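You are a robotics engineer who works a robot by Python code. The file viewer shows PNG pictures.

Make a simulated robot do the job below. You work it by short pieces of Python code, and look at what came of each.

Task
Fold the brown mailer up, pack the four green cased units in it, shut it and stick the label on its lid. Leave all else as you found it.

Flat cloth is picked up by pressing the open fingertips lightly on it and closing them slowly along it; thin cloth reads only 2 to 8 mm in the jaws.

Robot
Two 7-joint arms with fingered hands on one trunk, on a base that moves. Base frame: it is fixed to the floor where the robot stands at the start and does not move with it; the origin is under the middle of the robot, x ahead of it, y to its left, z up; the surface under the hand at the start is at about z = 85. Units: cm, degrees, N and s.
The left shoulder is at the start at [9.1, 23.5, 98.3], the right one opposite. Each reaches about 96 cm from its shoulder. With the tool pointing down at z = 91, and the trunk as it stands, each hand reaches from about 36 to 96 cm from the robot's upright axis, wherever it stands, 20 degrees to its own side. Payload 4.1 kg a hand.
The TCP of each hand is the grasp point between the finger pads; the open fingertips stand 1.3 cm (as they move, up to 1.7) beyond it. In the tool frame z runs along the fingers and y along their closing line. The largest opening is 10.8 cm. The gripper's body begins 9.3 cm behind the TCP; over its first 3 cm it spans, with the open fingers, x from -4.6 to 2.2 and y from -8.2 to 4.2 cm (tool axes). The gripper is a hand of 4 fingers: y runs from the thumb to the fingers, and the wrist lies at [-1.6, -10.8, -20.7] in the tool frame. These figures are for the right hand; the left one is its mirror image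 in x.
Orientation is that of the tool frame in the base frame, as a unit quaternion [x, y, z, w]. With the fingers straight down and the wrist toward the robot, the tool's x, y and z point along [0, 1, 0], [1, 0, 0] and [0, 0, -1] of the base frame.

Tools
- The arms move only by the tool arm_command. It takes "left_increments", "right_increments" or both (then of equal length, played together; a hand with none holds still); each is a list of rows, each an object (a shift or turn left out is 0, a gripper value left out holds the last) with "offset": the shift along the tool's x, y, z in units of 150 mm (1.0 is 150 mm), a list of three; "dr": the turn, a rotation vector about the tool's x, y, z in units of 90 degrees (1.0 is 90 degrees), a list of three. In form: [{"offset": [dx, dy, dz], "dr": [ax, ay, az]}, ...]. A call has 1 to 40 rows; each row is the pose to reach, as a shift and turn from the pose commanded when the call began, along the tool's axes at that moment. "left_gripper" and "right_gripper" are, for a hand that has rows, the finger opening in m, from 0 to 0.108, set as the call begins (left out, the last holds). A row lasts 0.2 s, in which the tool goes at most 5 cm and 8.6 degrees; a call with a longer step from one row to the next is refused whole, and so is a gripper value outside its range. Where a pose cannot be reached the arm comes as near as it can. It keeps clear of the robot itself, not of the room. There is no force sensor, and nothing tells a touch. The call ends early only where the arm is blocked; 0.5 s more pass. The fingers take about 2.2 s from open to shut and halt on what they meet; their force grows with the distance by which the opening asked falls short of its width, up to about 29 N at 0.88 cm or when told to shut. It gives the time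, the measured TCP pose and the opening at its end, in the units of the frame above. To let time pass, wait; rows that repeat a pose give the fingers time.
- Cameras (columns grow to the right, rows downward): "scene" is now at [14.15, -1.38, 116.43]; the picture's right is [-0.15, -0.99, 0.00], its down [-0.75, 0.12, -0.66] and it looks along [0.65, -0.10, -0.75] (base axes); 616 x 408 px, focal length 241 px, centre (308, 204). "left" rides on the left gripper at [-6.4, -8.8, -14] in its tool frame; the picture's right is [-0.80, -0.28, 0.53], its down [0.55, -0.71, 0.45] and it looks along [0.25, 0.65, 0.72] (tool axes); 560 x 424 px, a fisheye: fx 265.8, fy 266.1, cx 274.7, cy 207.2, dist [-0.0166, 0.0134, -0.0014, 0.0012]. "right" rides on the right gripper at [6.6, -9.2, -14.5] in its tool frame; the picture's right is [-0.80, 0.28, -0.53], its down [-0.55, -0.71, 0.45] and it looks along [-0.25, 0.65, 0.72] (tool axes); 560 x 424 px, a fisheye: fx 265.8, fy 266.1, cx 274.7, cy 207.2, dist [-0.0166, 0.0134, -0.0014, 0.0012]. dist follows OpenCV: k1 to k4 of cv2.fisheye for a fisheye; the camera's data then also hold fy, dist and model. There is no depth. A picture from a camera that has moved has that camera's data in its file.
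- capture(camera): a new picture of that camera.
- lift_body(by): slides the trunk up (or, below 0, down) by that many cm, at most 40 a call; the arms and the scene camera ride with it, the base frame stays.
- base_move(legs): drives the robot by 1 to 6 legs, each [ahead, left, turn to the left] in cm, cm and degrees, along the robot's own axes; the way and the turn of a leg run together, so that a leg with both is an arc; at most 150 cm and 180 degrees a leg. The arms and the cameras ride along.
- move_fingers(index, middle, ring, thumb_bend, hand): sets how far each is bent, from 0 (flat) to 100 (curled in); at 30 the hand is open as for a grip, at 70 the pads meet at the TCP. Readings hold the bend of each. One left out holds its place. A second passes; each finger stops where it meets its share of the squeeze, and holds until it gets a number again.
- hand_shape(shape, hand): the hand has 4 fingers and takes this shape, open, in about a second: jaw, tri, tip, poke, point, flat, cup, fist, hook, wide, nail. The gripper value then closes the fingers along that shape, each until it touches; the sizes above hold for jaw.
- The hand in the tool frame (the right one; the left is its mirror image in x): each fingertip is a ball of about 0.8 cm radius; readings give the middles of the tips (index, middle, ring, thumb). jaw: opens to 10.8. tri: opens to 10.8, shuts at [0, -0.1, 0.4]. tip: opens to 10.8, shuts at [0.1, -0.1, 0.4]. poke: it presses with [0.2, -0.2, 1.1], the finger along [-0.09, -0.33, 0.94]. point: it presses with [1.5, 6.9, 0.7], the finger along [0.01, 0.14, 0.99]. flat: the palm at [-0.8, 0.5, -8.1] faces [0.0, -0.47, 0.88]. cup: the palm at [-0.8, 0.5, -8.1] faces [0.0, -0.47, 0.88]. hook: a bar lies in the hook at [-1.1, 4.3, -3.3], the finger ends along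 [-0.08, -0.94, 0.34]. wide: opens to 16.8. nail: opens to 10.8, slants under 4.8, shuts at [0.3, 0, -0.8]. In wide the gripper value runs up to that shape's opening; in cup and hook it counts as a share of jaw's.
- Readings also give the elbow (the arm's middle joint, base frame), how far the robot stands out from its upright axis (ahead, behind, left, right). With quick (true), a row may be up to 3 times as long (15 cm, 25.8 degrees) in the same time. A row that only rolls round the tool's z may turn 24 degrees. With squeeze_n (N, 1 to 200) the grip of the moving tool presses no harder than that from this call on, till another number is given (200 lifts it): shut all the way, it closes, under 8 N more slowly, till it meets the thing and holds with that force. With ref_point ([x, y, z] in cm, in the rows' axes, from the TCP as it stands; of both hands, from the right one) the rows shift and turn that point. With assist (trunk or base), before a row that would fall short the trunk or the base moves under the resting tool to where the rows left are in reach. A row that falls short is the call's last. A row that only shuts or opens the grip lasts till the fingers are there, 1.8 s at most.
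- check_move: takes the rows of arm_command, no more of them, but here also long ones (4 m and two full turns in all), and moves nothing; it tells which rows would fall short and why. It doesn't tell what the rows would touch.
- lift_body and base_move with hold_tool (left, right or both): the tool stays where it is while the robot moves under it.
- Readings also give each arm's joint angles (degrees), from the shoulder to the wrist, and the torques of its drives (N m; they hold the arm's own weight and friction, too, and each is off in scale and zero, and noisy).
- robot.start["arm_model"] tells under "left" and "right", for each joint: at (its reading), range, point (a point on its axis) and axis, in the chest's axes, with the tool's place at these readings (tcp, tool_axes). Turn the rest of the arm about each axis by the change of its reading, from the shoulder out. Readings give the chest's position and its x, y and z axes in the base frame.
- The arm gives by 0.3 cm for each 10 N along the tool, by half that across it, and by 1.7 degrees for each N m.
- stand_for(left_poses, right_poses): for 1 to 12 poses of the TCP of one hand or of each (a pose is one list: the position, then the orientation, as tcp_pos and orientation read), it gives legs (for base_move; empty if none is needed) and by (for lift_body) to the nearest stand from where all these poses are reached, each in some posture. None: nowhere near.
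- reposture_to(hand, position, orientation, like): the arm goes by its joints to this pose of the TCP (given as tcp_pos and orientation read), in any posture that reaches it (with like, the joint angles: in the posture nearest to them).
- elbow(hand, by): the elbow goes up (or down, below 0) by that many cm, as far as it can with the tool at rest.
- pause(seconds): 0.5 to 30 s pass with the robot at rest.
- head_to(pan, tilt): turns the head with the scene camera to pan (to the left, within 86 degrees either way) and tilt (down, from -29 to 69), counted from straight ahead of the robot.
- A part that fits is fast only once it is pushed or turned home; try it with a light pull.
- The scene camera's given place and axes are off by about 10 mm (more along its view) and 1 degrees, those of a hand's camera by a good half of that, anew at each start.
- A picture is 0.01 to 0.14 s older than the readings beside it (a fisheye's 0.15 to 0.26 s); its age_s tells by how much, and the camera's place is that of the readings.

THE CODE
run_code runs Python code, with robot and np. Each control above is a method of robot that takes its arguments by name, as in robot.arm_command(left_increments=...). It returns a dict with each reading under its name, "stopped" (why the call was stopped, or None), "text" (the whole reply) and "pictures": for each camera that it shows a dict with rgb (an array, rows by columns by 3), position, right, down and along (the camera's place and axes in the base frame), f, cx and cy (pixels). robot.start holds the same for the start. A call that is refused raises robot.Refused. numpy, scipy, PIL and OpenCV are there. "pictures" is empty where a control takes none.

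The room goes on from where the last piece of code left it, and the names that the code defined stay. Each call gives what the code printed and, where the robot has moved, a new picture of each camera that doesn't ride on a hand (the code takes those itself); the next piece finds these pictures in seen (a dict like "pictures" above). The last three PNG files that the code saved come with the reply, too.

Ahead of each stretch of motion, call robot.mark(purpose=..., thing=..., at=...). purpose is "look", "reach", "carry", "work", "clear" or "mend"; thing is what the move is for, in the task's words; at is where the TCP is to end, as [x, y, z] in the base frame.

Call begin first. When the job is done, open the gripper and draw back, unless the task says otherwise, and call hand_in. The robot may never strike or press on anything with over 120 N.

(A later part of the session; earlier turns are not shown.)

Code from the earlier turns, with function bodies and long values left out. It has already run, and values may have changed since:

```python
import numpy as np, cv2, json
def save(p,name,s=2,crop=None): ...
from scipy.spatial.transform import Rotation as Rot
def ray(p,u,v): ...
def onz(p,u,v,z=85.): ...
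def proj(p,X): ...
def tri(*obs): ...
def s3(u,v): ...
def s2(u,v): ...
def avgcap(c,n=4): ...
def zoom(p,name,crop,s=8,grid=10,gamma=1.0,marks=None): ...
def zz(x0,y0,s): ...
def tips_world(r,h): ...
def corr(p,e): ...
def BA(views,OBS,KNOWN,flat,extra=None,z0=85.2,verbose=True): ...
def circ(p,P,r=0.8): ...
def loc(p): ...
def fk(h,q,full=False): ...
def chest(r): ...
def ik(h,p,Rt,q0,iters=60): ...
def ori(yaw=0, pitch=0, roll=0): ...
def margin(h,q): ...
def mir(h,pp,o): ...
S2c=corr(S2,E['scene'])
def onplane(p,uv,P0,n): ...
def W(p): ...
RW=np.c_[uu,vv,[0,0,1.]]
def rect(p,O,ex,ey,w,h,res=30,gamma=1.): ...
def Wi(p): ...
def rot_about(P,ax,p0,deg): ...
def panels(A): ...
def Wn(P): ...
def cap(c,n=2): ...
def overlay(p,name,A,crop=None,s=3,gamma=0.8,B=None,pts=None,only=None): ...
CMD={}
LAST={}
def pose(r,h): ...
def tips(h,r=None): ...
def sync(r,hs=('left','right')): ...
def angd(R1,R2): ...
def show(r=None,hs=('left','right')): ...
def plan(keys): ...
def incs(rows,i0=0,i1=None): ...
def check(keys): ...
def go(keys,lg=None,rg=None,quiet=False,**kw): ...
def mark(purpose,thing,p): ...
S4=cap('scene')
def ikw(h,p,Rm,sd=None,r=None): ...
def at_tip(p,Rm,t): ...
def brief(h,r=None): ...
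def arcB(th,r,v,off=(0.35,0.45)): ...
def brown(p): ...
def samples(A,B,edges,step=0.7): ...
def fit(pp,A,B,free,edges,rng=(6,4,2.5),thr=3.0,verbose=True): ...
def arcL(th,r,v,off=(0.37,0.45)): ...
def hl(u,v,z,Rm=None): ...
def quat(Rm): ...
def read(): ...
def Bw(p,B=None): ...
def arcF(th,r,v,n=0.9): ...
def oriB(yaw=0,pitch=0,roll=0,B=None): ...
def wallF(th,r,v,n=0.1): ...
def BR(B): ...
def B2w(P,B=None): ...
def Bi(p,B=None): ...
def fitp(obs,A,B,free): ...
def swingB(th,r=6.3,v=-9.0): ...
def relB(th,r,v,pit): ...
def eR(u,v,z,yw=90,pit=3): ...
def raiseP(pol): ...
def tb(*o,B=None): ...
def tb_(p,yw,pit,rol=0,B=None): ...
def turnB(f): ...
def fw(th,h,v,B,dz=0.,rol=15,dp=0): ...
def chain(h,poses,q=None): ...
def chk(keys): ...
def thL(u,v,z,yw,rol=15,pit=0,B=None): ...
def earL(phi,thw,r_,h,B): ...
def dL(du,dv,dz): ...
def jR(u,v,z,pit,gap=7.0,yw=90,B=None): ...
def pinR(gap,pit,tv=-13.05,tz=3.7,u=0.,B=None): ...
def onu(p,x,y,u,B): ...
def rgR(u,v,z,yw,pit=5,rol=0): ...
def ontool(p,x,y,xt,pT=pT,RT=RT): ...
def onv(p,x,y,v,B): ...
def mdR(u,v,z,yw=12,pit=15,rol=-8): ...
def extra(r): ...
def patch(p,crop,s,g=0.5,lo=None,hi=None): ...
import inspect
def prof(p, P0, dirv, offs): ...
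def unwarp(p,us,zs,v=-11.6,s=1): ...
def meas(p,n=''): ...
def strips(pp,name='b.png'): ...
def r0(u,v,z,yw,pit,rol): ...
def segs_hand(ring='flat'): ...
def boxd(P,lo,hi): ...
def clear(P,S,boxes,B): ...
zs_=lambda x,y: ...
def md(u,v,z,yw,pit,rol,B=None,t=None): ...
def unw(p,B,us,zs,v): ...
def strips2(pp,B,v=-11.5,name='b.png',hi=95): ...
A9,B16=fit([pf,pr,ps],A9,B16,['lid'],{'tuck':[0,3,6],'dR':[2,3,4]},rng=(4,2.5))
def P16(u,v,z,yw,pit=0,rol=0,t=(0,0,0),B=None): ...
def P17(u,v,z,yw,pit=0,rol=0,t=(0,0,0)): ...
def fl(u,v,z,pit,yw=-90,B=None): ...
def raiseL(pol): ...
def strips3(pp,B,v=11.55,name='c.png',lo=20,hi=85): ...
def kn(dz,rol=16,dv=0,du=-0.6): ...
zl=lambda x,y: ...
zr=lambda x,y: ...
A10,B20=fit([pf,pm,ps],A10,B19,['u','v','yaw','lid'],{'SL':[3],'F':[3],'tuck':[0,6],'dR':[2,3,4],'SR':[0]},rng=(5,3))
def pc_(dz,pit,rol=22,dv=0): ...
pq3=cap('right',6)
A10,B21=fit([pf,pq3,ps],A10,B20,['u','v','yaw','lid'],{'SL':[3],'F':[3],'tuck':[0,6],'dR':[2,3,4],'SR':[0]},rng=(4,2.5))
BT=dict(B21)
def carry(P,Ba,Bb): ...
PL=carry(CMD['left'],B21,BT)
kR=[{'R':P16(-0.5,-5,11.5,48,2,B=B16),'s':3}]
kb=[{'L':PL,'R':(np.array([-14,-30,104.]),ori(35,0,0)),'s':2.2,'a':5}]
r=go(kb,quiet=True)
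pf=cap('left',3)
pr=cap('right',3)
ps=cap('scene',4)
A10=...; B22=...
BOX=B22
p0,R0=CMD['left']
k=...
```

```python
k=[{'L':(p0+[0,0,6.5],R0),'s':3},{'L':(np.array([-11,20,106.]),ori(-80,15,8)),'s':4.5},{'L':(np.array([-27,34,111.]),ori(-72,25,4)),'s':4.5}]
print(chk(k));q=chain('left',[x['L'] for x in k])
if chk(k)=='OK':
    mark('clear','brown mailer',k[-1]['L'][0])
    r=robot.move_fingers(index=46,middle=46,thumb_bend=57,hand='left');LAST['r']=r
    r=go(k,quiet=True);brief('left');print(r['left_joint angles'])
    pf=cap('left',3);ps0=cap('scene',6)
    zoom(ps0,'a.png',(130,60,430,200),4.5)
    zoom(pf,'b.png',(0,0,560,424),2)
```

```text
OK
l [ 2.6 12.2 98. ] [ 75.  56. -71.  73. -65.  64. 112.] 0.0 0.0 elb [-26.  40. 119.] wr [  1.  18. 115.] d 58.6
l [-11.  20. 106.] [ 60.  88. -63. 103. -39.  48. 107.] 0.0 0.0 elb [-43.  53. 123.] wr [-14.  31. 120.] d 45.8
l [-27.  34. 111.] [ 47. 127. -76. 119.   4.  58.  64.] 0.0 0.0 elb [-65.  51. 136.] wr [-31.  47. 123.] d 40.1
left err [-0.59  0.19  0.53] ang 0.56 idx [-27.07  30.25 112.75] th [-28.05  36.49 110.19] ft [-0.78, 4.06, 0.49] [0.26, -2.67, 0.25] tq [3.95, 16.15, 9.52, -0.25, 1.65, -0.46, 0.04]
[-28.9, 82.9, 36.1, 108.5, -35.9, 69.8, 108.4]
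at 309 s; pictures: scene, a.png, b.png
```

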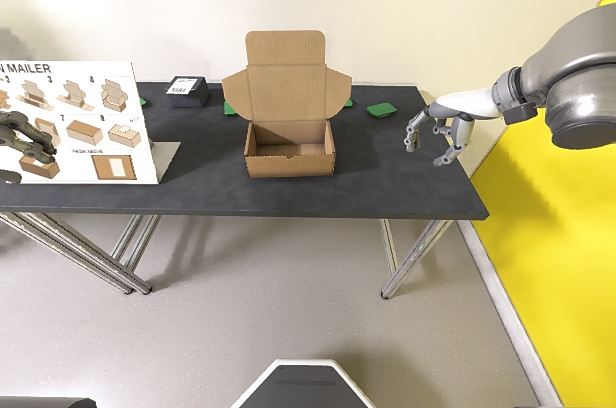

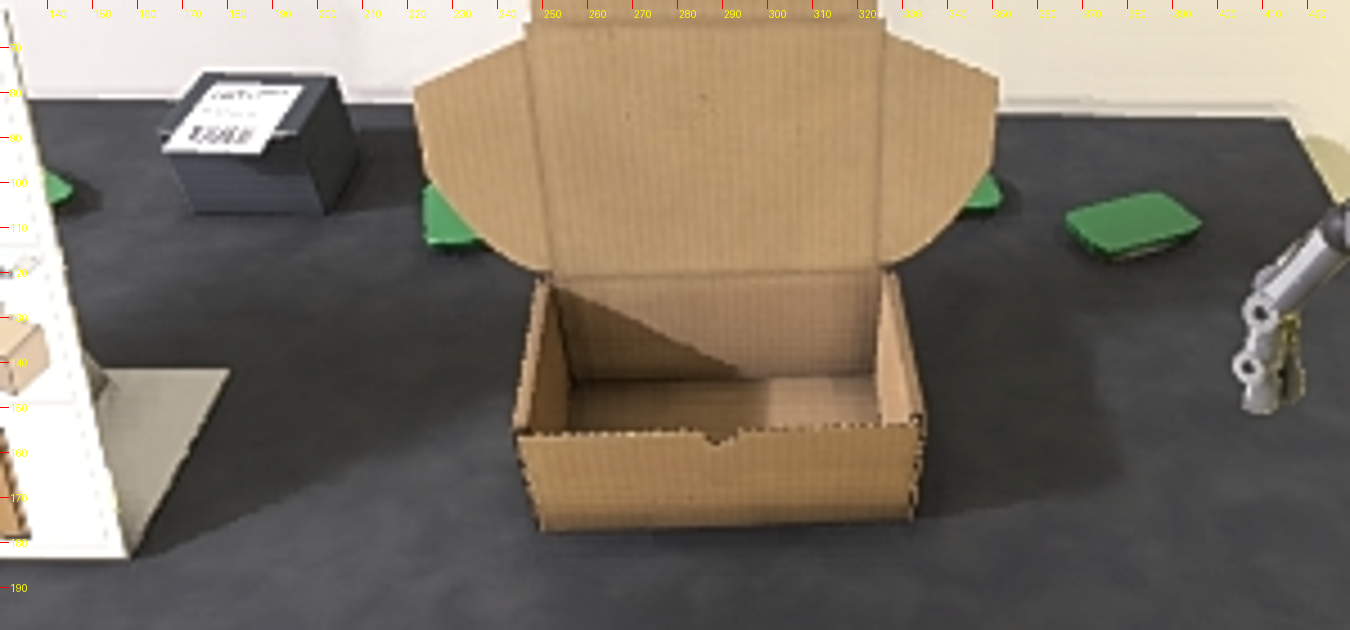

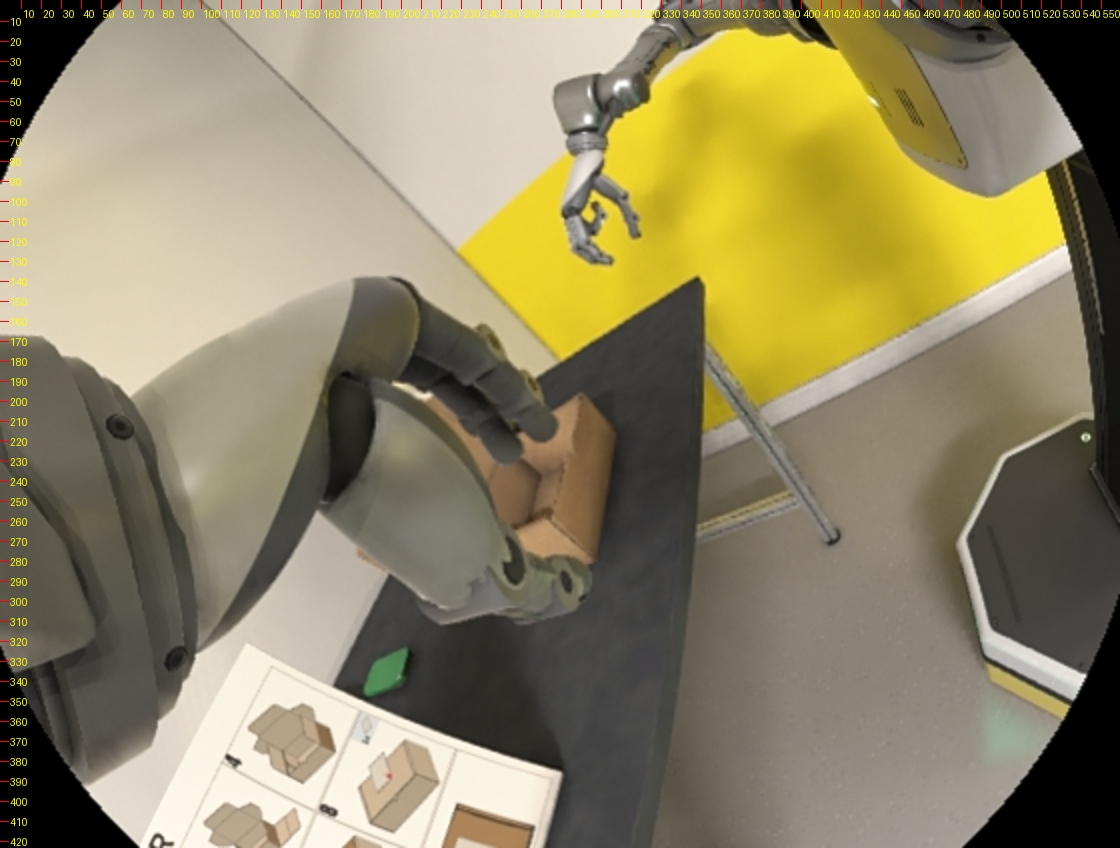

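```python
import inspect
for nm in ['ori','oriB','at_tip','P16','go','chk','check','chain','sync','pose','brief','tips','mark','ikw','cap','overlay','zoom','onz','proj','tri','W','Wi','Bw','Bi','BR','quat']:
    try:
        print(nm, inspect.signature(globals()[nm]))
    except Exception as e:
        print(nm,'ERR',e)
p=cap('scene')
from PIL import Image
Image.fromarray(p['rgb']).resize((1232,816),Image.LANCZOS).save('a.png')
print(brief('L'),brief('R'))
print(A10,BOX)
```

```text
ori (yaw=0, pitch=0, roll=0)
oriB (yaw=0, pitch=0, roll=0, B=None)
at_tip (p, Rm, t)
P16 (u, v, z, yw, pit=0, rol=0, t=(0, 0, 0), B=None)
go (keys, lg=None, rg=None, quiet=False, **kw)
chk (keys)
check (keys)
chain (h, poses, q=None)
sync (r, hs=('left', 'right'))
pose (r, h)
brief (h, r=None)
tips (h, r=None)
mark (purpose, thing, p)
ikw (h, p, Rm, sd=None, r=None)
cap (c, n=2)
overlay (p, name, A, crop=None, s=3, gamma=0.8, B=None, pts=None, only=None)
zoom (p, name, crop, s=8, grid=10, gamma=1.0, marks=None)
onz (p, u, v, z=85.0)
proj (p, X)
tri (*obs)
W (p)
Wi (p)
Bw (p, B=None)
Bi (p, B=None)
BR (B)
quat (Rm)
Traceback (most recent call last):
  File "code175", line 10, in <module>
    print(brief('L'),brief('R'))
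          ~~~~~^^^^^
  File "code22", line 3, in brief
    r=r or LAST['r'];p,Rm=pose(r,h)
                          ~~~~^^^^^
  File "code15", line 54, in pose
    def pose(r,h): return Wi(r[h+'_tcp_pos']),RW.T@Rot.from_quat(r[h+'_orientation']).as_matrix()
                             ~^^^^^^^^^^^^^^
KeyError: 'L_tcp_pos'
at 309 s; pictures: a.png
```

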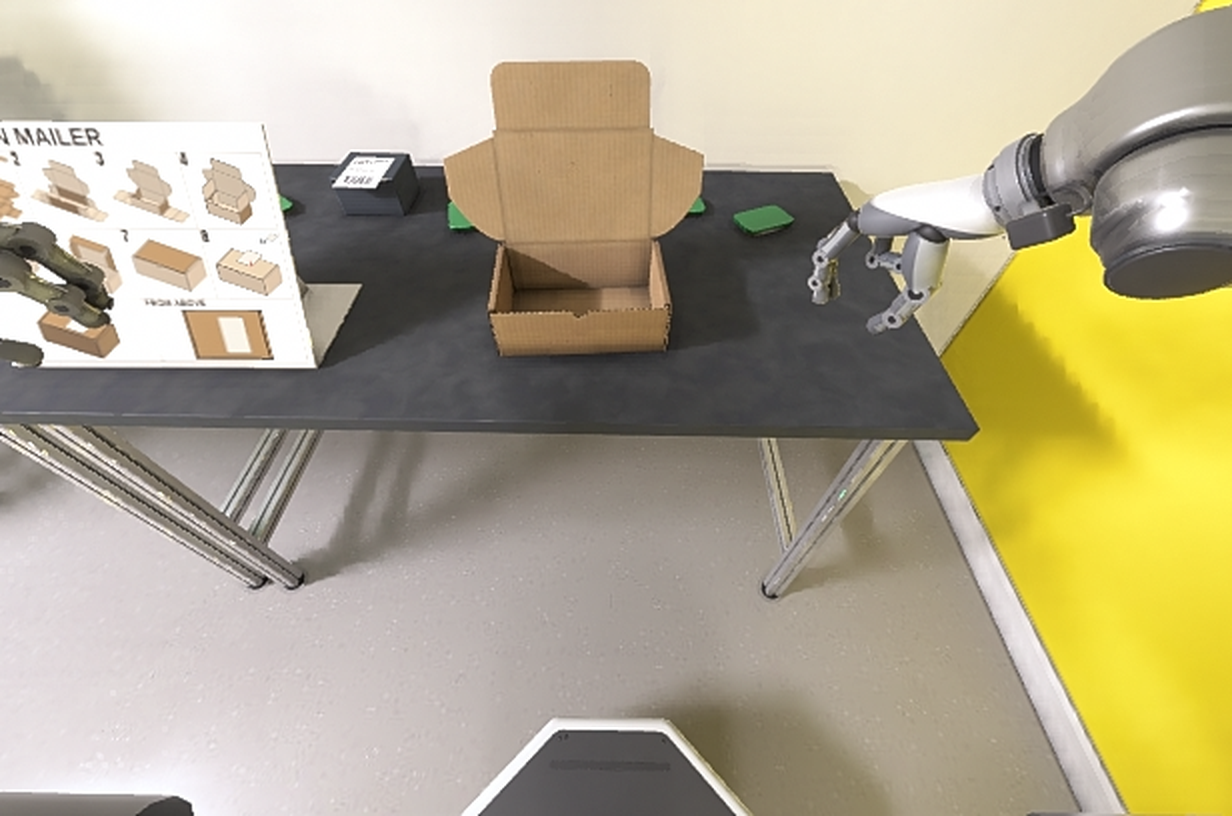

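```python
print(brief('left'),brief('right'))
print(A10,BOX)
r=LAST['r']
for k,v in r.items():
    if k not in('pictures','text'): print(k, np.round(v,2) if not isinstance(v,(str,type(None),dict)) else v)
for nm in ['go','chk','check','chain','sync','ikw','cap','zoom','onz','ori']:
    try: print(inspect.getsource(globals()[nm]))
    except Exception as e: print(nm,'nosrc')
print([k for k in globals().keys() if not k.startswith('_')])
```

```text
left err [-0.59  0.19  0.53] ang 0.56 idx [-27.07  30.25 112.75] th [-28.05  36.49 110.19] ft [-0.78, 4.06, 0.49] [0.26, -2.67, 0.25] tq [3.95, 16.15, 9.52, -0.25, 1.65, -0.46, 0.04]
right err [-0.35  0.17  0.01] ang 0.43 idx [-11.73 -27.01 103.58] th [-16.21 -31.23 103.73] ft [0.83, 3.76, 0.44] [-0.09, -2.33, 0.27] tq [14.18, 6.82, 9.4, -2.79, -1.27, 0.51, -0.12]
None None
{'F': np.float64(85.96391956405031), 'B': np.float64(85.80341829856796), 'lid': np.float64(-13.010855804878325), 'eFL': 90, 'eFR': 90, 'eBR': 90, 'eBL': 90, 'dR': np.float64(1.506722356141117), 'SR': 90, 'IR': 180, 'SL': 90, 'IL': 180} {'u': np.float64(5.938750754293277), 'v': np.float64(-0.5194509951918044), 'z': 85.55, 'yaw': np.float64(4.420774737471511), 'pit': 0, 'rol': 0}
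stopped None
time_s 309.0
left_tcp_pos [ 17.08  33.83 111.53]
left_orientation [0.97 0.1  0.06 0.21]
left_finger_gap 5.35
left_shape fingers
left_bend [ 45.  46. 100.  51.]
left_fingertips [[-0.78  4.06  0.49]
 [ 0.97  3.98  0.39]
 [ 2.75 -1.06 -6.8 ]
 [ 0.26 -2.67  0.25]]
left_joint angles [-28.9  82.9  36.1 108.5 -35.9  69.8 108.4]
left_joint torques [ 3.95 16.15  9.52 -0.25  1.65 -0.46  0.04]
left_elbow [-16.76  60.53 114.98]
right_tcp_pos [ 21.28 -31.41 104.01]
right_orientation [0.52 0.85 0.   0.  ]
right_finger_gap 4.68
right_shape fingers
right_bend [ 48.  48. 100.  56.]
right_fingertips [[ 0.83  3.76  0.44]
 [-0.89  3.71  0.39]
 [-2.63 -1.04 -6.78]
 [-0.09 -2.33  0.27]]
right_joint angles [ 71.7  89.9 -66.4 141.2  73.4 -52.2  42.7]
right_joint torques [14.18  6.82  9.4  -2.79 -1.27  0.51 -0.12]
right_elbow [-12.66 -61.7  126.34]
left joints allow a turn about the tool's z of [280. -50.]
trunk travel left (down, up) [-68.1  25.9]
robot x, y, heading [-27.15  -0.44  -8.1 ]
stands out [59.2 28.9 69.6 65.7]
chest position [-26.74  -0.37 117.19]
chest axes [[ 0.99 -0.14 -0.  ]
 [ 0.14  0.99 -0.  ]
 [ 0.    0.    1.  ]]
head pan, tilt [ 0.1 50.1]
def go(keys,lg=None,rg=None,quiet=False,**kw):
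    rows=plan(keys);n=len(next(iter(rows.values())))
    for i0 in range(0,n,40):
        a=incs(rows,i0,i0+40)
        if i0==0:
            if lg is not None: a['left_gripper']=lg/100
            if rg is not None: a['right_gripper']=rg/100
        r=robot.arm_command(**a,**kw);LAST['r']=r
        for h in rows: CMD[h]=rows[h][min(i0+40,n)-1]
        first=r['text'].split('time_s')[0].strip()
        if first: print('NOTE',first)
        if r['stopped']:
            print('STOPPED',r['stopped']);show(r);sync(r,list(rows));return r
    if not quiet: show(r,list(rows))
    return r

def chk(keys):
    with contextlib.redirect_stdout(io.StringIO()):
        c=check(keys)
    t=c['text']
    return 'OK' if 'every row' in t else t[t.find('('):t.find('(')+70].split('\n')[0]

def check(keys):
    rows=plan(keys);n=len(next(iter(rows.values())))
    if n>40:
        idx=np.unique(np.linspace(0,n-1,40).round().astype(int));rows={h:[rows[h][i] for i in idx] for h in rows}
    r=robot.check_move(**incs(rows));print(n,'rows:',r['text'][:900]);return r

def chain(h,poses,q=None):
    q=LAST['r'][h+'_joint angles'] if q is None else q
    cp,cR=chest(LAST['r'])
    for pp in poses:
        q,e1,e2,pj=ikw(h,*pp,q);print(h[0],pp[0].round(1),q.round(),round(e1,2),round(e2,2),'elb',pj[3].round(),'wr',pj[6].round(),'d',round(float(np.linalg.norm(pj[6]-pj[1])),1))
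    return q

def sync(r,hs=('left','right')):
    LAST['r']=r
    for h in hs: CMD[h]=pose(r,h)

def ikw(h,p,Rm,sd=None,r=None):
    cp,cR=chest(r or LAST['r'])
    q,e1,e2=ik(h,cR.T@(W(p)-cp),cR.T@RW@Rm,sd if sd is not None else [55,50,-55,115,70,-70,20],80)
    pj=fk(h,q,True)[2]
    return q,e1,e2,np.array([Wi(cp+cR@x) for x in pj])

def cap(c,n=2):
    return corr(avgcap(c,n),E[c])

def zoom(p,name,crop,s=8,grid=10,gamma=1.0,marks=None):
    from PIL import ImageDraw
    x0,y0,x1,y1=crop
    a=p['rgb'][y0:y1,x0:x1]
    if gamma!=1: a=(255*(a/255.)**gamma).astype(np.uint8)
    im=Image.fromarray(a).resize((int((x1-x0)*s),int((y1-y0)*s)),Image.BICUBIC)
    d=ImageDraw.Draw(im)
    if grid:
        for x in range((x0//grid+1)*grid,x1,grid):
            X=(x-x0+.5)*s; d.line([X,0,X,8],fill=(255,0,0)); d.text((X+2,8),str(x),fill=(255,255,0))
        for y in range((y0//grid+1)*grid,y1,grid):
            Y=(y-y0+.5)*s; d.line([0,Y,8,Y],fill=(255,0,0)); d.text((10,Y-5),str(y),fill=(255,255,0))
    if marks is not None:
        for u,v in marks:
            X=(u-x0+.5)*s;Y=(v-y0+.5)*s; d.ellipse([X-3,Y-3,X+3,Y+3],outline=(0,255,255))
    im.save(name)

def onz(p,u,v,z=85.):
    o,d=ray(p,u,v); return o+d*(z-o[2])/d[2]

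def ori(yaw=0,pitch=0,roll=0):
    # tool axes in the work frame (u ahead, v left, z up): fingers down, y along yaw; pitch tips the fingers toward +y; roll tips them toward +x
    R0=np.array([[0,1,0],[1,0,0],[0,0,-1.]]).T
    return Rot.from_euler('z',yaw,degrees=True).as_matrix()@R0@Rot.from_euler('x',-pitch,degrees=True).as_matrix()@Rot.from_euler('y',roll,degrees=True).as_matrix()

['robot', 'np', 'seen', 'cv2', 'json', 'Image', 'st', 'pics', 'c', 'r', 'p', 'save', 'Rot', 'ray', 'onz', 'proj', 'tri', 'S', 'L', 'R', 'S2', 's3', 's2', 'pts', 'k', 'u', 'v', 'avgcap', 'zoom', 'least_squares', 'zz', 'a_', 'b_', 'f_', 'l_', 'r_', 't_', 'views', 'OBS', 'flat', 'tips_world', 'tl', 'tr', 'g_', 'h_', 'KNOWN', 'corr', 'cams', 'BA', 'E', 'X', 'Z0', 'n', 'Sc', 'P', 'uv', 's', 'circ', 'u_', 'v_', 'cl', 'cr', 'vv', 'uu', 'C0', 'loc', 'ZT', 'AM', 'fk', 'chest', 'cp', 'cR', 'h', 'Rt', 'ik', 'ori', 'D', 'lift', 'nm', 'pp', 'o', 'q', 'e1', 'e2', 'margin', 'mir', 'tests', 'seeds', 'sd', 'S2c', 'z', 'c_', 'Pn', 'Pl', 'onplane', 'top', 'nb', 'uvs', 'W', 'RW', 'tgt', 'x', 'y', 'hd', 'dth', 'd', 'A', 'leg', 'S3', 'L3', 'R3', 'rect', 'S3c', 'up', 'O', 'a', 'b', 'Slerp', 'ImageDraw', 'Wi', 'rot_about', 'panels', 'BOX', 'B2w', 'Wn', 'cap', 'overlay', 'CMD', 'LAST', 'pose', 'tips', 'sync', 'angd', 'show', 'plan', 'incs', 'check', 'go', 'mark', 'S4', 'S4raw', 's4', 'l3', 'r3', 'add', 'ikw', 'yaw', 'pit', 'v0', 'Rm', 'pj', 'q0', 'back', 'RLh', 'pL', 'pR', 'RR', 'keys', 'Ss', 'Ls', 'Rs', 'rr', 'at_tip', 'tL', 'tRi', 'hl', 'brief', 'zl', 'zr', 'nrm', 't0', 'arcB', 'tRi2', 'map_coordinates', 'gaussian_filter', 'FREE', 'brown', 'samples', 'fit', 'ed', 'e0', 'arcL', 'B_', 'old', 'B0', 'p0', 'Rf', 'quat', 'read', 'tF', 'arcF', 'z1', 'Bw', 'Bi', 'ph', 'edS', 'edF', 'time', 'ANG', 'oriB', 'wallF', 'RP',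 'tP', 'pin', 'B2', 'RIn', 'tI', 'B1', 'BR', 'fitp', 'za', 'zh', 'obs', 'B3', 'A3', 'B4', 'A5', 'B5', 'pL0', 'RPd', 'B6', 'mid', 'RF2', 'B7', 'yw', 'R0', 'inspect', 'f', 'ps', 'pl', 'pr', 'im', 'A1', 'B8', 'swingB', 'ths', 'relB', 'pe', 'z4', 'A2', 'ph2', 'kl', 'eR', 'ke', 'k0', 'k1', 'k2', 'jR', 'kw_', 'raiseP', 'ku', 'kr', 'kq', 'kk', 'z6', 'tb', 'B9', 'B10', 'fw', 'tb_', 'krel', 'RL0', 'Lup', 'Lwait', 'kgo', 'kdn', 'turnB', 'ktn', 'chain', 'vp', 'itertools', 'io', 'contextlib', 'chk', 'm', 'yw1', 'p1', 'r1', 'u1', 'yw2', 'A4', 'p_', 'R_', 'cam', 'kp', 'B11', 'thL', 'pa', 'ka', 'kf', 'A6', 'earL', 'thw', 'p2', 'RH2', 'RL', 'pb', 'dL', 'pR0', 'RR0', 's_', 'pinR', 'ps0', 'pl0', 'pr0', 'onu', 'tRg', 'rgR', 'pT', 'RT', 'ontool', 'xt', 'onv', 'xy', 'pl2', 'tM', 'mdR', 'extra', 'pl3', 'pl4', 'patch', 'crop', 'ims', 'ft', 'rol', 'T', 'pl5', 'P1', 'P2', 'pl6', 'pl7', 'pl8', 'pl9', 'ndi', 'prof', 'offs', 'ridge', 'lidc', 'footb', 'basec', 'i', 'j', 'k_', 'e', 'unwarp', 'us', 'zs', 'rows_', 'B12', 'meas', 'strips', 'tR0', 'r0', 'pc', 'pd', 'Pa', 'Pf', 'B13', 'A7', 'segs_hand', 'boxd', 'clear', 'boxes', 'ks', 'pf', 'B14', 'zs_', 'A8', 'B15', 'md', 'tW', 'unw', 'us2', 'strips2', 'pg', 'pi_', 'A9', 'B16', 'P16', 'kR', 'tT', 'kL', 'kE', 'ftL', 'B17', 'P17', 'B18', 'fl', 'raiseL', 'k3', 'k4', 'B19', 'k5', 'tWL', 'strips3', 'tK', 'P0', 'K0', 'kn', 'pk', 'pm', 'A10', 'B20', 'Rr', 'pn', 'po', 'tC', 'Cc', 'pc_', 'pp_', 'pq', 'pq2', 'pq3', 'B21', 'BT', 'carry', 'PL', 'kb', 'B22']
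at 309 s; pictures: none, as the robot has not moved
```

```python
ps=cap('scene',4)
print(Wi(ps['position']))
for nm in ['S','S2','S2c','S3','S3c','S4','Ss']:
    x=globals()[nm]
    if isinstance(x,dict): print(nm,Wi(x['position']).round(1),np.round(x['along'],2))
zoom(ps,'a.png',(330,80,420,135),12,gamma=0.7)
for nm in ['S3c','S4']:
    x=globals()[nm]
    print(nm,proj(x,Wn(np.array([[33.5,-33,87.6],[38,-17,87.6],[33,26,87.6],[35.8,61.8,87.6]]))).round(1))
Image.fromarray(S4['rgb']).resize((1232,816),Image.LANCZOS).save('b.png')
Image.fromarray(S2c['rgb']).resize((1232,816),Image.LANCZOS).save('c.png')
```

```text
[-52.48  -6.25 135.21]
S [-25.6  -1.1 116.4] [ 0.65 -0.1  -0.75]
S2 [-28.1   7.3 119.6] [ 0.61  0.61 -0.5 ]
S2c [-27.4   7.5 118.2] [ 0.6   0.61 -0.51]
S3 [-43.9   7.3 139.4] [ 0.69  0.52 -0.5 ]
S3c [-43.2   7.4 138. ] [ 0.68  0.52 -0.51]
S4 [-42.6  -0.4 134.5] [ 0.62 -0.08 -0.78]
Ss [-52.   -6.5 135.3] [ 0.62 -0.08 -0.78]
S3c [[726.  361.6]
 [607.2 298.6]
 [426.3 231.1]
 [348.1 192.7]]
S4 [[403.6 120.8]
 [356.3 113.1]
 [234.4 119. ]
 [135.6 113.1]]
at 309 s; pictures: a.png, b.png, c.png
```

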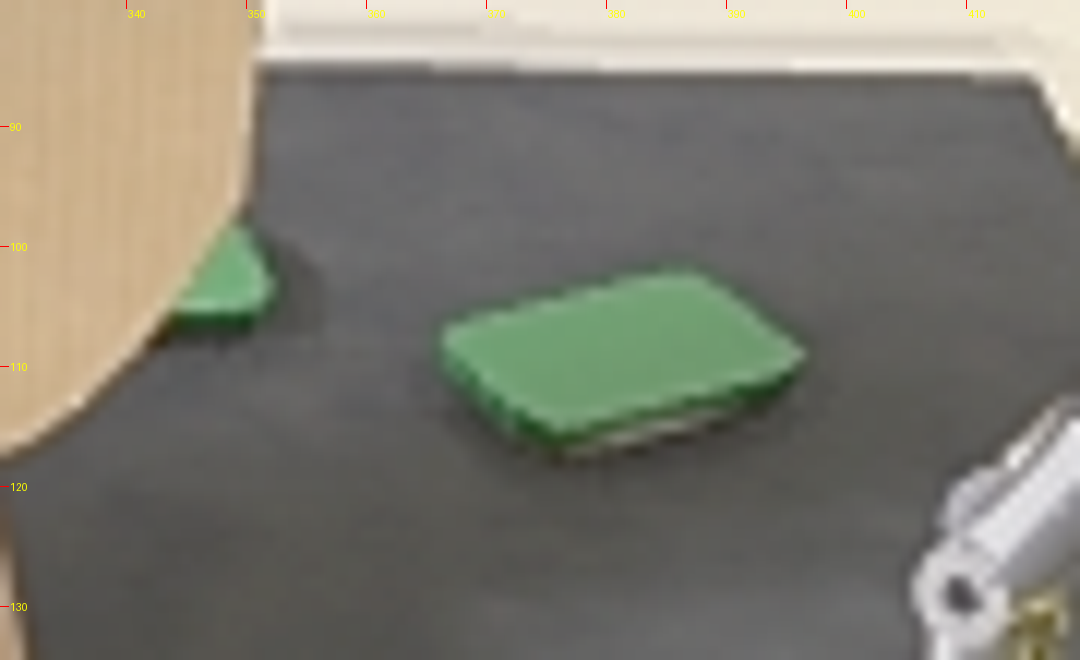

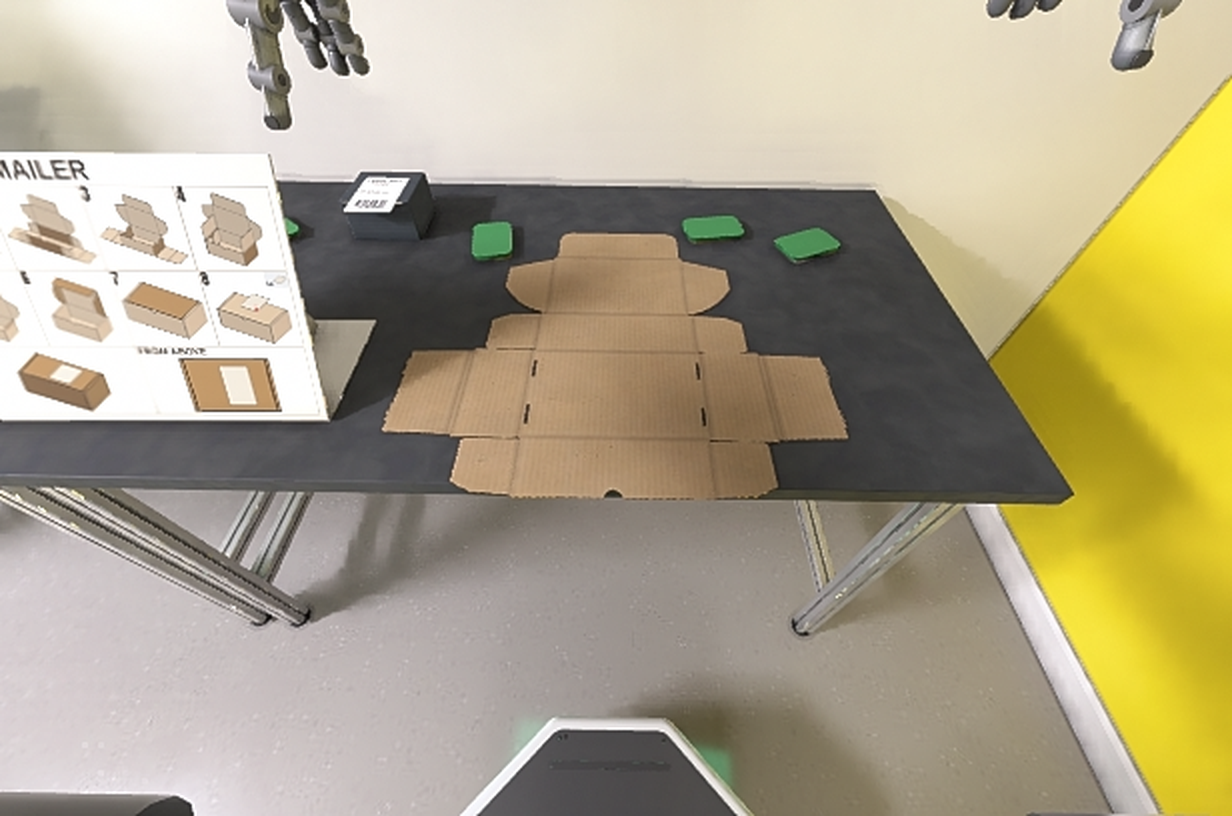

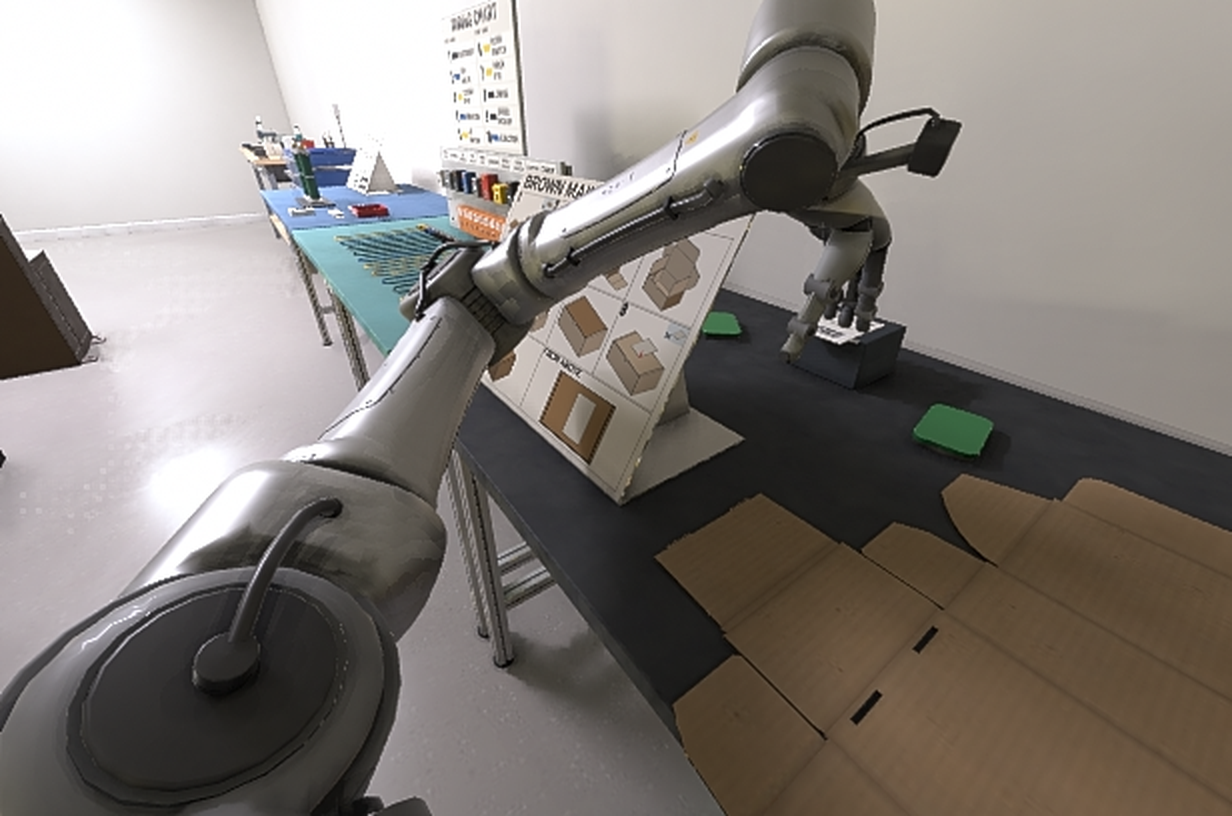

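```python
def units(p,zt=87.6,thr=0.5,up=4,minA=15,roi=None,verbose=True):
    a=p['rgb'].astype(np.float32)
    a=cv2.resize(a,None,fx=up,fy=up,interpolation=cv2.INTER_CUBIC)
    g=a[...,1]-(a[...,0]+a[...,2])/2
    m=((g>18)&(a[...,1]>a[...,0]*1.25)&(a[...,1]>a[...,2]*1.1)).astype(np.uint8)
    n,lab,st_,ce=cv2.connectedComponentsWithStats(m)
    out=[]
    for i in range(1,n):
        if st_[i,4]<minA*up*up: continue
        mi=lab==i
        gv=np.percentile(a[...,1][mi],70)
        dil=cv2.dilate(mi.astype(np.uint8),np.ones((2*up+1,2*up+1),np.uint8))>0
        gl=np.percentile(g[mi],70)
        mt=(dil&(g>thr*gl)&(a[...,1]>0.72*gv)).astype(np.uint8)
        cs,_=cv2.findContours(mt,cv2.RETR_EXTERNAL,cv2.CHAIN_APPROX_NONE)
        if not cs: continue
        c=max(cs,key=len)[:,0,:].astype(float)
        c=(c+.5)/up-.5
        try:
            X=np.array([Wi(onz(p,x,y,zt))[:2] for x,y in c[::2]])
        except Exception as e: continue
        (cx,cy),(w,h),ang=cv2.minAreaRect(X.astype(np.float32))
        if w<h: w,h,ang=h,w,ang+90
        ang=(ang+90)%180-90
        if abs(cx)>100 or w>20 or cx<-14: continue
        out.append(dict(u=cx,v=cy,L=w,Wd=h,ang=ang,px=c.mean(0),X=X))
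        if verbose: print('  unit at u %.2f v %.2f  L %.2f W %.2f long-axis %.1f px'%(cx,cy,w,h,ang),c.mean(0).round())
    return out
for nm in ['ps','S4','S2c','S3c']:
    print(nm); units(globals()[nm])
zoom(S4,'a.png',(335,100,425,140),12,gamma=0.7)
zoom(S2c,'b.png',(445,190,510,240),14,gamma=0.6)
```

```text
ps
  unit at u 36.15 v 58.42  L 5.57 W 1.87 long-axis 31.4 px [142. 101.]
  unit at u 37.35 v -21.36  L 5.53 W 2.54 long-axis -22.7 px [348. 103.]
  unit at u 32.08 v 25.14  L 10.09 W 3.75 long-axis 34.1 px [228. 108.]
  unit at u 33.33 v -32.97  L 10.68 W 6.74 long-axis -65.5 px [381. 109.]
S4
  unit at u 38.09 v -16.74  L 10.67 W 6.83 long-axis -80.5 px [356. 113.]
  unit at u 36.34 v 58.58  L 5.31 W 1.89 long-axis 30.3 px [145. 113.]
  unit at u 33.21 v 22.16  L 10.44 W 6.76 long-axis 10.9 px [245. 119.]
  unit at u 33.34 v -32.68  L 10.92 W 6.71 long-axis -65.1 px [403. 121.]
S2c
  unit at u 35.72 v 61.86  L 10.45 W 6.43 long-axis 46.4 px [360. 162.]
  unit at u 32.91 v 22.09  L 10.41 W 6.57 long-axis 10.3 px [477. 214.]
S3c
  unit at u 33.34 v 22.31  L 10.52 W 6.70 long-axis 10.2 px [438. 236.]
  unit at u 37.88 v -15.24  L 7.60 W 6.88 long-axis -81.7 px [597. 295.]
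at 309 s; pictures: a.png, b.png
```

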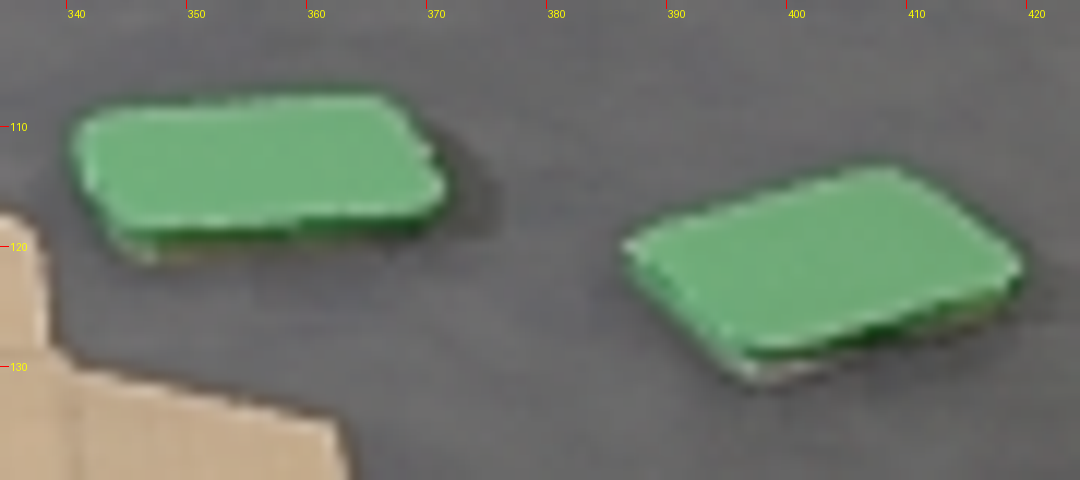

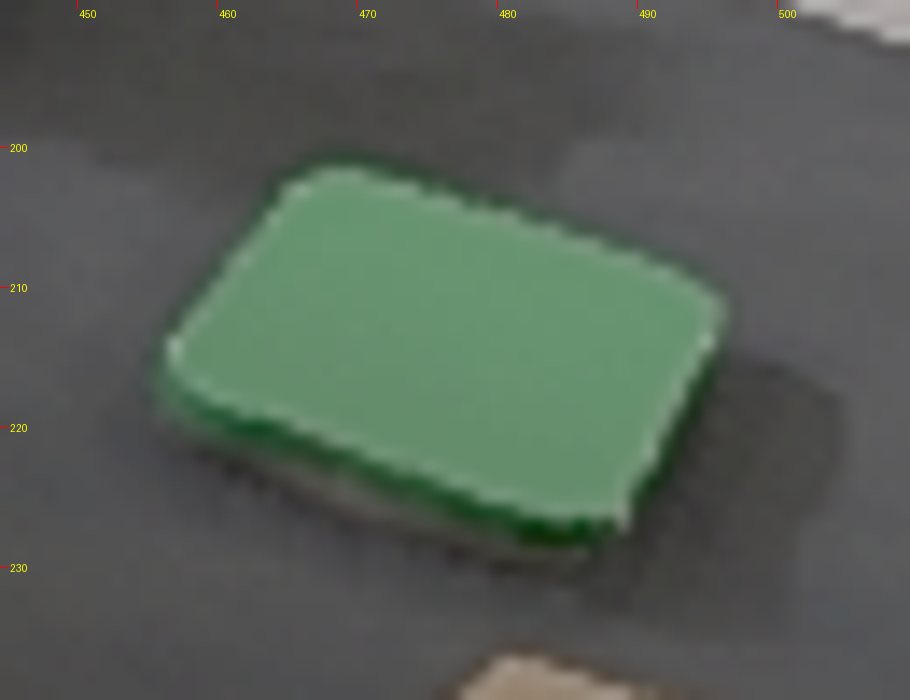

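```python
for px in [(470,228),(500,290),(545,400)]:
    print(Wi(onz(ps,*px,0.)).round(1))
def fake(u,v,dz=0,yaw=0):
    r=dict(LAST['r']);cp,cR=chest(r)
    r['chest position']=W(np.array([u+0.4,v,cp[2]+dz]))
    r['chest axes']=(RW@Rot.from_euler('z',yaw,degrees=True).as_matrix()).T
    return r
print(Wi(chest(LAST['r'])[0]),Wi(np.array([-27.15,-0.44,0])))
def chain2(h,poses,r,q=None):
    q=LAST['r'][h+'_joint angles'] if q is None else q
    for pp in poses:
        q,e1,e2,pj=ikw(h,*pp,q,r);print(h[0],np.round(pp[0],1),q.round(),round(e1,2),round(e2,2),'elb',pj[3].round(),'wr',pj[6].round(),'d',round(float(np.linalg.norm(pj[6]-pj[1])),1))
    return q
A_=np.array
for st_ in [(-44,-6),(-44,-10)]:
    print(st_)
    chain2('right',[(A_([8,-34,104.]),ori(35)),(A_([32,-30,96.]),ori(25)),(A_([34.6,-32.2,87.]),ori(25)),(A_([20,-31,100.]),ori(50)),(A_([6,-22,100.]),ori(85)),(A_([7.2,-4,100.]),ori(94)),(A_([7.2,-4,87.2]),ori(94)),(A_([6,-22,100.]),ori(70)),(A_([25,-28,100.]),ori(30)),(A_([39.5,-16.5,87.]),ori(9.5))],fake(*st_))
```

```text
[  39.1 -115.4    0. ]
[  -2.6 -115.2    0. ]
[ -50.8 -111.4    0. ]
[-66.22  -5.78 117.19] [-66.62  -5.9    0.  ]
(-44, -6)
r [  8. -34. 104.] [ 64.  94. -59. 139.  80. -50.  33.] 0.0 0.0 elb [-24. -66. 126.] wr [  3. -40. 120.] d 39.2
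r [ 32. -30.  96.] [ 68.  58. -64.  94.  69. -56.  29.] 0.0 0.0 elb [ -6. -55. 116.] wr [ 26. -35. 112.] d 61.4
r [ 34.6 -32.2  87. ] [ 61.  52. -63.  83.  66. -49.  21.] 0.0 0.0 elb [ -6. -53. 110.] wr [ 28. -37. 103.] d 65.7
r [ 20. -31. 100.] [ 62.  73. -54. 113.  89. -57.   4.] 0.0 0.0 elb [-13. -61. 118.] wr [ 16. -38. 116.] d 52.2
r [  6. -22. 100.] [ 60.  72. -49. 131. 103. -61. -16.] 0.0 0.0 elb [-13. -61. 118.] wr [  7. -30. 116.] d 42.1
r [  7.2  -4.  100. ] [ 74.  46. -60. 121.  93. -62.  -6.] 0.0 0.0 elb [ -1. -47. 116.] wr [  9. -11. 116.] d 47.8
r [ 7.2 -4.  87.2] [ 63.  42. -67. 118.  80. -56. -10.] 0.0 0.0 elb [ -2. -47. 108.] wr [  9. -11. 103.] d 50.2
r [  6. -22. 100.] [ 59.  74. -51. 136.  89. -57.   5.] 0.0 0.0 elb [-14. -62. 118.] wr [  5. -30. 116.] d 40.1
r [ 25. -28. 100.] [ 66.  65. -59. 110.  70. -60.  33.] 0.0 0.0 elb [ -9. -58. 117.] wr [ 19. -33. 116.] d 54.5
r [ 39.5 -16.5  87. ] [ 69.  31. -67.  69.  48. -58.  49.] 0.0 0.0 elb [  1. -39. 108.] wr [ 32. -19. 103.] d 69.8
(-44, -10)
r [  8. -34. 104.] [ 66.  89. -59. 141.  74. -55.  41.] 0.0 0.0 elb [-21. -69. 125.] wr [  3. -40. 120.] d 38.3
r [ 32. -30.  96.] [ 69.  55. -66.  95.  66. -57.  34.] 0.0 0.0 elb [ -5. -57. 115.] wr [ 26. -35. 112.] d 61.2
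r [ 34.6 -32.2  87. ] [ 62.  49. -64.  84.  62. -50.  27.] 0.0 0.0 elb [ -4. -55. 110.] wr [ 28. -37. 103.] d 65.4
r [ 20. -31. 100.] [ 65.  69. -57. 115.  84. -57.  11.] 0.0 0.0 elb [-11. -64. 118.] wr [ 16. -38. 116.] d 51.6
r [  6. -22. 100.] [ 65.  67. -53. 131.  99. -60.  -9.] 0.0 0.0 elb [-10. -63. 118.] wr [  7. -30. 116.] d 42.2
r [  7.2  -4.  100. ] [ 77.  41. -62. 118.  91. -61.  -3.] 0.0 0.0 elb [  1. -48. 116.] wr [  9. -11. 116.] d 49.4
r [ 7.2 -4.  87.2] [ 65.  37. -69. 115.  78. -56.  -7.] 0.0 0.0 elb [ -1. -47. 108.] wr [  9. -11. 103.] d 51.8
r [  6. -22. 100.] [ 63.  69. -55. 137.  84. -58.  12.] 0.0 0.0 elb [-11. -64. 117.] wr [  5. -30. 116.] d 40.2
r [ 25. -28. 100.] [ 69.  61. -62. 110.  67. -61.  38.] 0.0 0.0 elb [ -7. -60. 117.] wr [ 19. -33. 116.] d 54.3
r [ 39.5 -16.5  87. ] [ 71.  27. -69.  66.  48. -58.  51.] 0.0 0.0 elb [  2. -40. 109.] wr [ 32. -19. 103.] d 70.4
at 309 s; pictures: none, as the robot has not moved
```

```python
mark('reach','green unit (right, outer)',A_([10,-36,104.]))
r=robot.base_move(legs=[[24,-2,0]]);sync(r)
print(r['stopped'],r['robot x, y, heading'],Wi(A_([*r['robot x, y, heading'][:2],0])))
brief('left');brief('right')
ps=cap('scene',4);pr=cap('right',3)
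us=units(ps);print('hand');ur=units(pr,up=2,minA=60)
overlay(ps,'a.png',A10,(150,0,560,300),3,B=BOX)
Image.fromarray(pr['rgb']).resize((1120,848),Image.LANCZOS).save('b.png')
```

```text
None [-4.0, -5.78, -8.0] [-42.95  -7.97   0.  ]
left err [0. 0. 0.] ang 0.00 idx [ -3.4   28.15 112.64] th [ -4.36  34.39 110.08] ft [-0.78, 4.06, 0.49] [0.26, -2.67, 0.25] tq [3.09, 16.02, 9.42, 0.56, 1.58, -0.38, 0.08]
right err [0. 0. 0.] ang 0.00 idx [ 11.73 -29.15 103.54] th [  7.24 -33.37 103.71] ft [0.83, 3.76, 0.44] [-0.09, -2.33, 0.27] tq [13.95, 7.86, 9.77, -2.37, -1.14, 0.54, -0.02]
  unit at u 36.18 v 62.11  L 10.38 W 6.67 long-axis 51.2 px [ 91. 137.]
  unit at u 33.74 v -33.03  L 10.69 W 6.70 long-axis -64.7 px [387. 147.]
hand
  unit at u 37.99 v -17.44  L 9.24 W 6.69 long-axis -78.3 px [295. 165.]
  unit at u 33.51 v -33.36  L 7.86 W 4.73 long-axis 9.1 px [327. 246.]
at 311 s; pictures: scene, a.png, b.png
```

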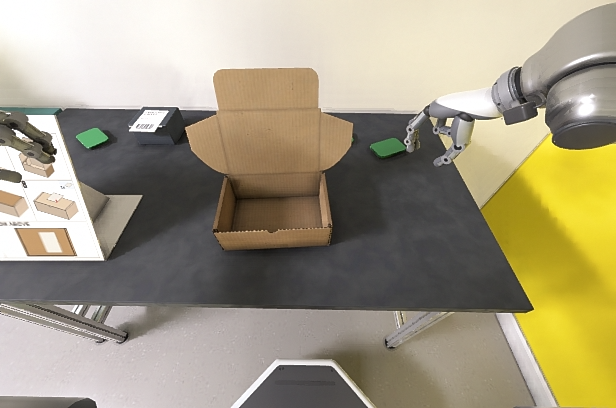

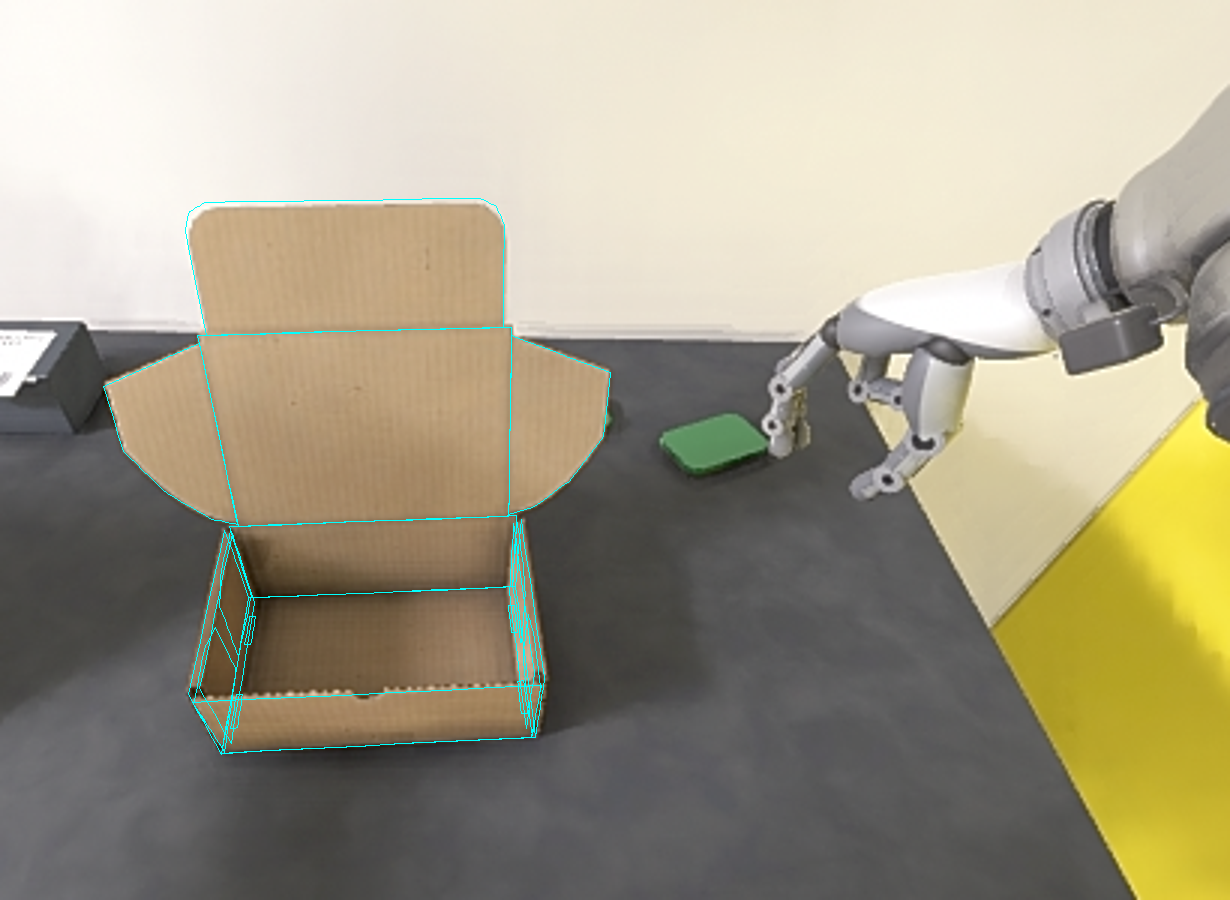

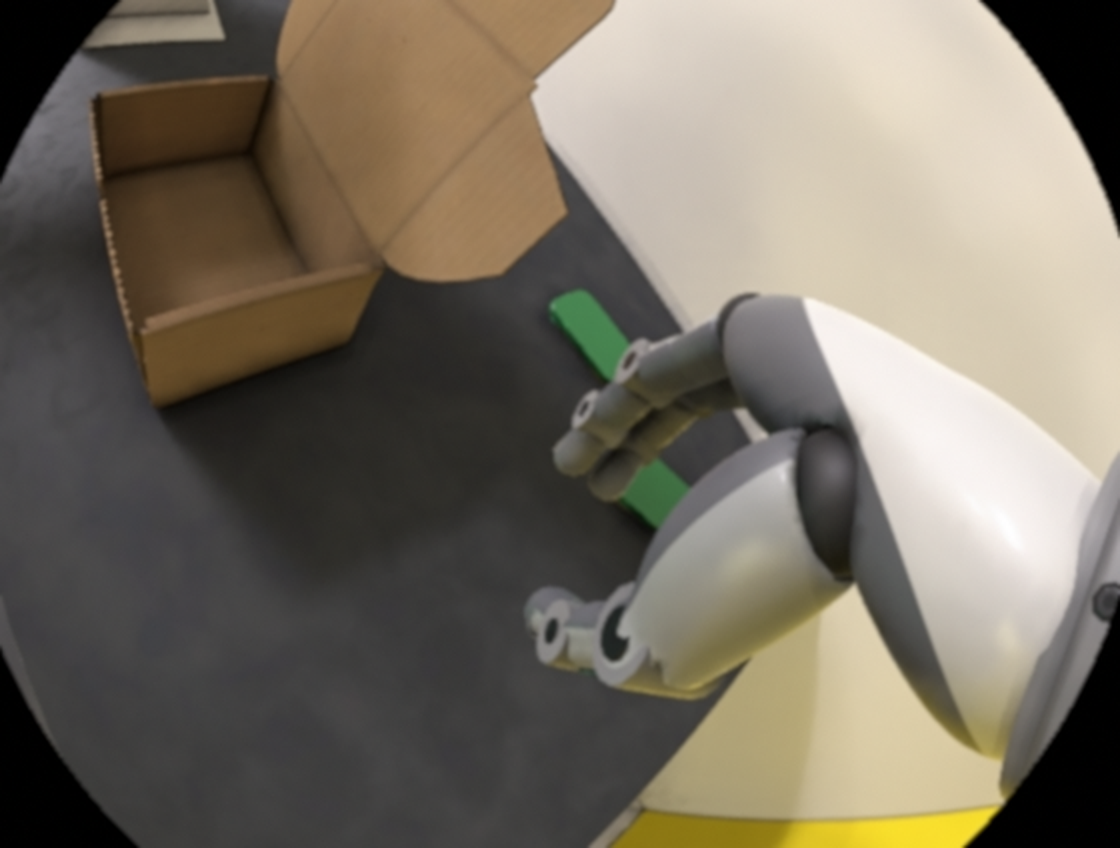

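```python
tU=A_([-0.5,-1.3,0])
RD=ori(25);gD=at_tip(A_([33.6,-33.0,86.95]),RD,tU)
print(gD)
k=[{'R':(gD+[-8,-1,11],ori(28))},{'R':(gD+[0,0,5.0],RD),'s':3}]
print(chk(k))
mark('reach','green unit (right, outer)',gD)
r=go(k,rg=10.8)
ps=cap('scene',3);pr=cap('right',3)
us=units(ps);print('hand');ur=units(pr,up=2,minA=60)
Image.fromarray(pr['rgb']).resize((1120,848),Image.LANCZOS).save('b.png')
print(r['right_bend'],r['right_fingertips'],Wi(r['right_elbow']))
```

```text
(array([ 34.57, -32.  ,  86.95]), array([[-0.42,  0.91,  0.  ],
       [ 0.91,  0.42,  0.  ],
       [ 0.  ,  0.  , -1.  ]]))
Traceback (most recent call last):
  File "code181", line 4, in <module>
    k=[{'R':(gD+[-8,-1,11],ori(28))},{'R':(gD+[0,0,5.0],RD),'s':3}]
             ~~^~~~~~~~~~~
TypeError: can only concatenate tuple (not "list") to tuple
at 311 s; pictures: none, as the robot has not moved
```

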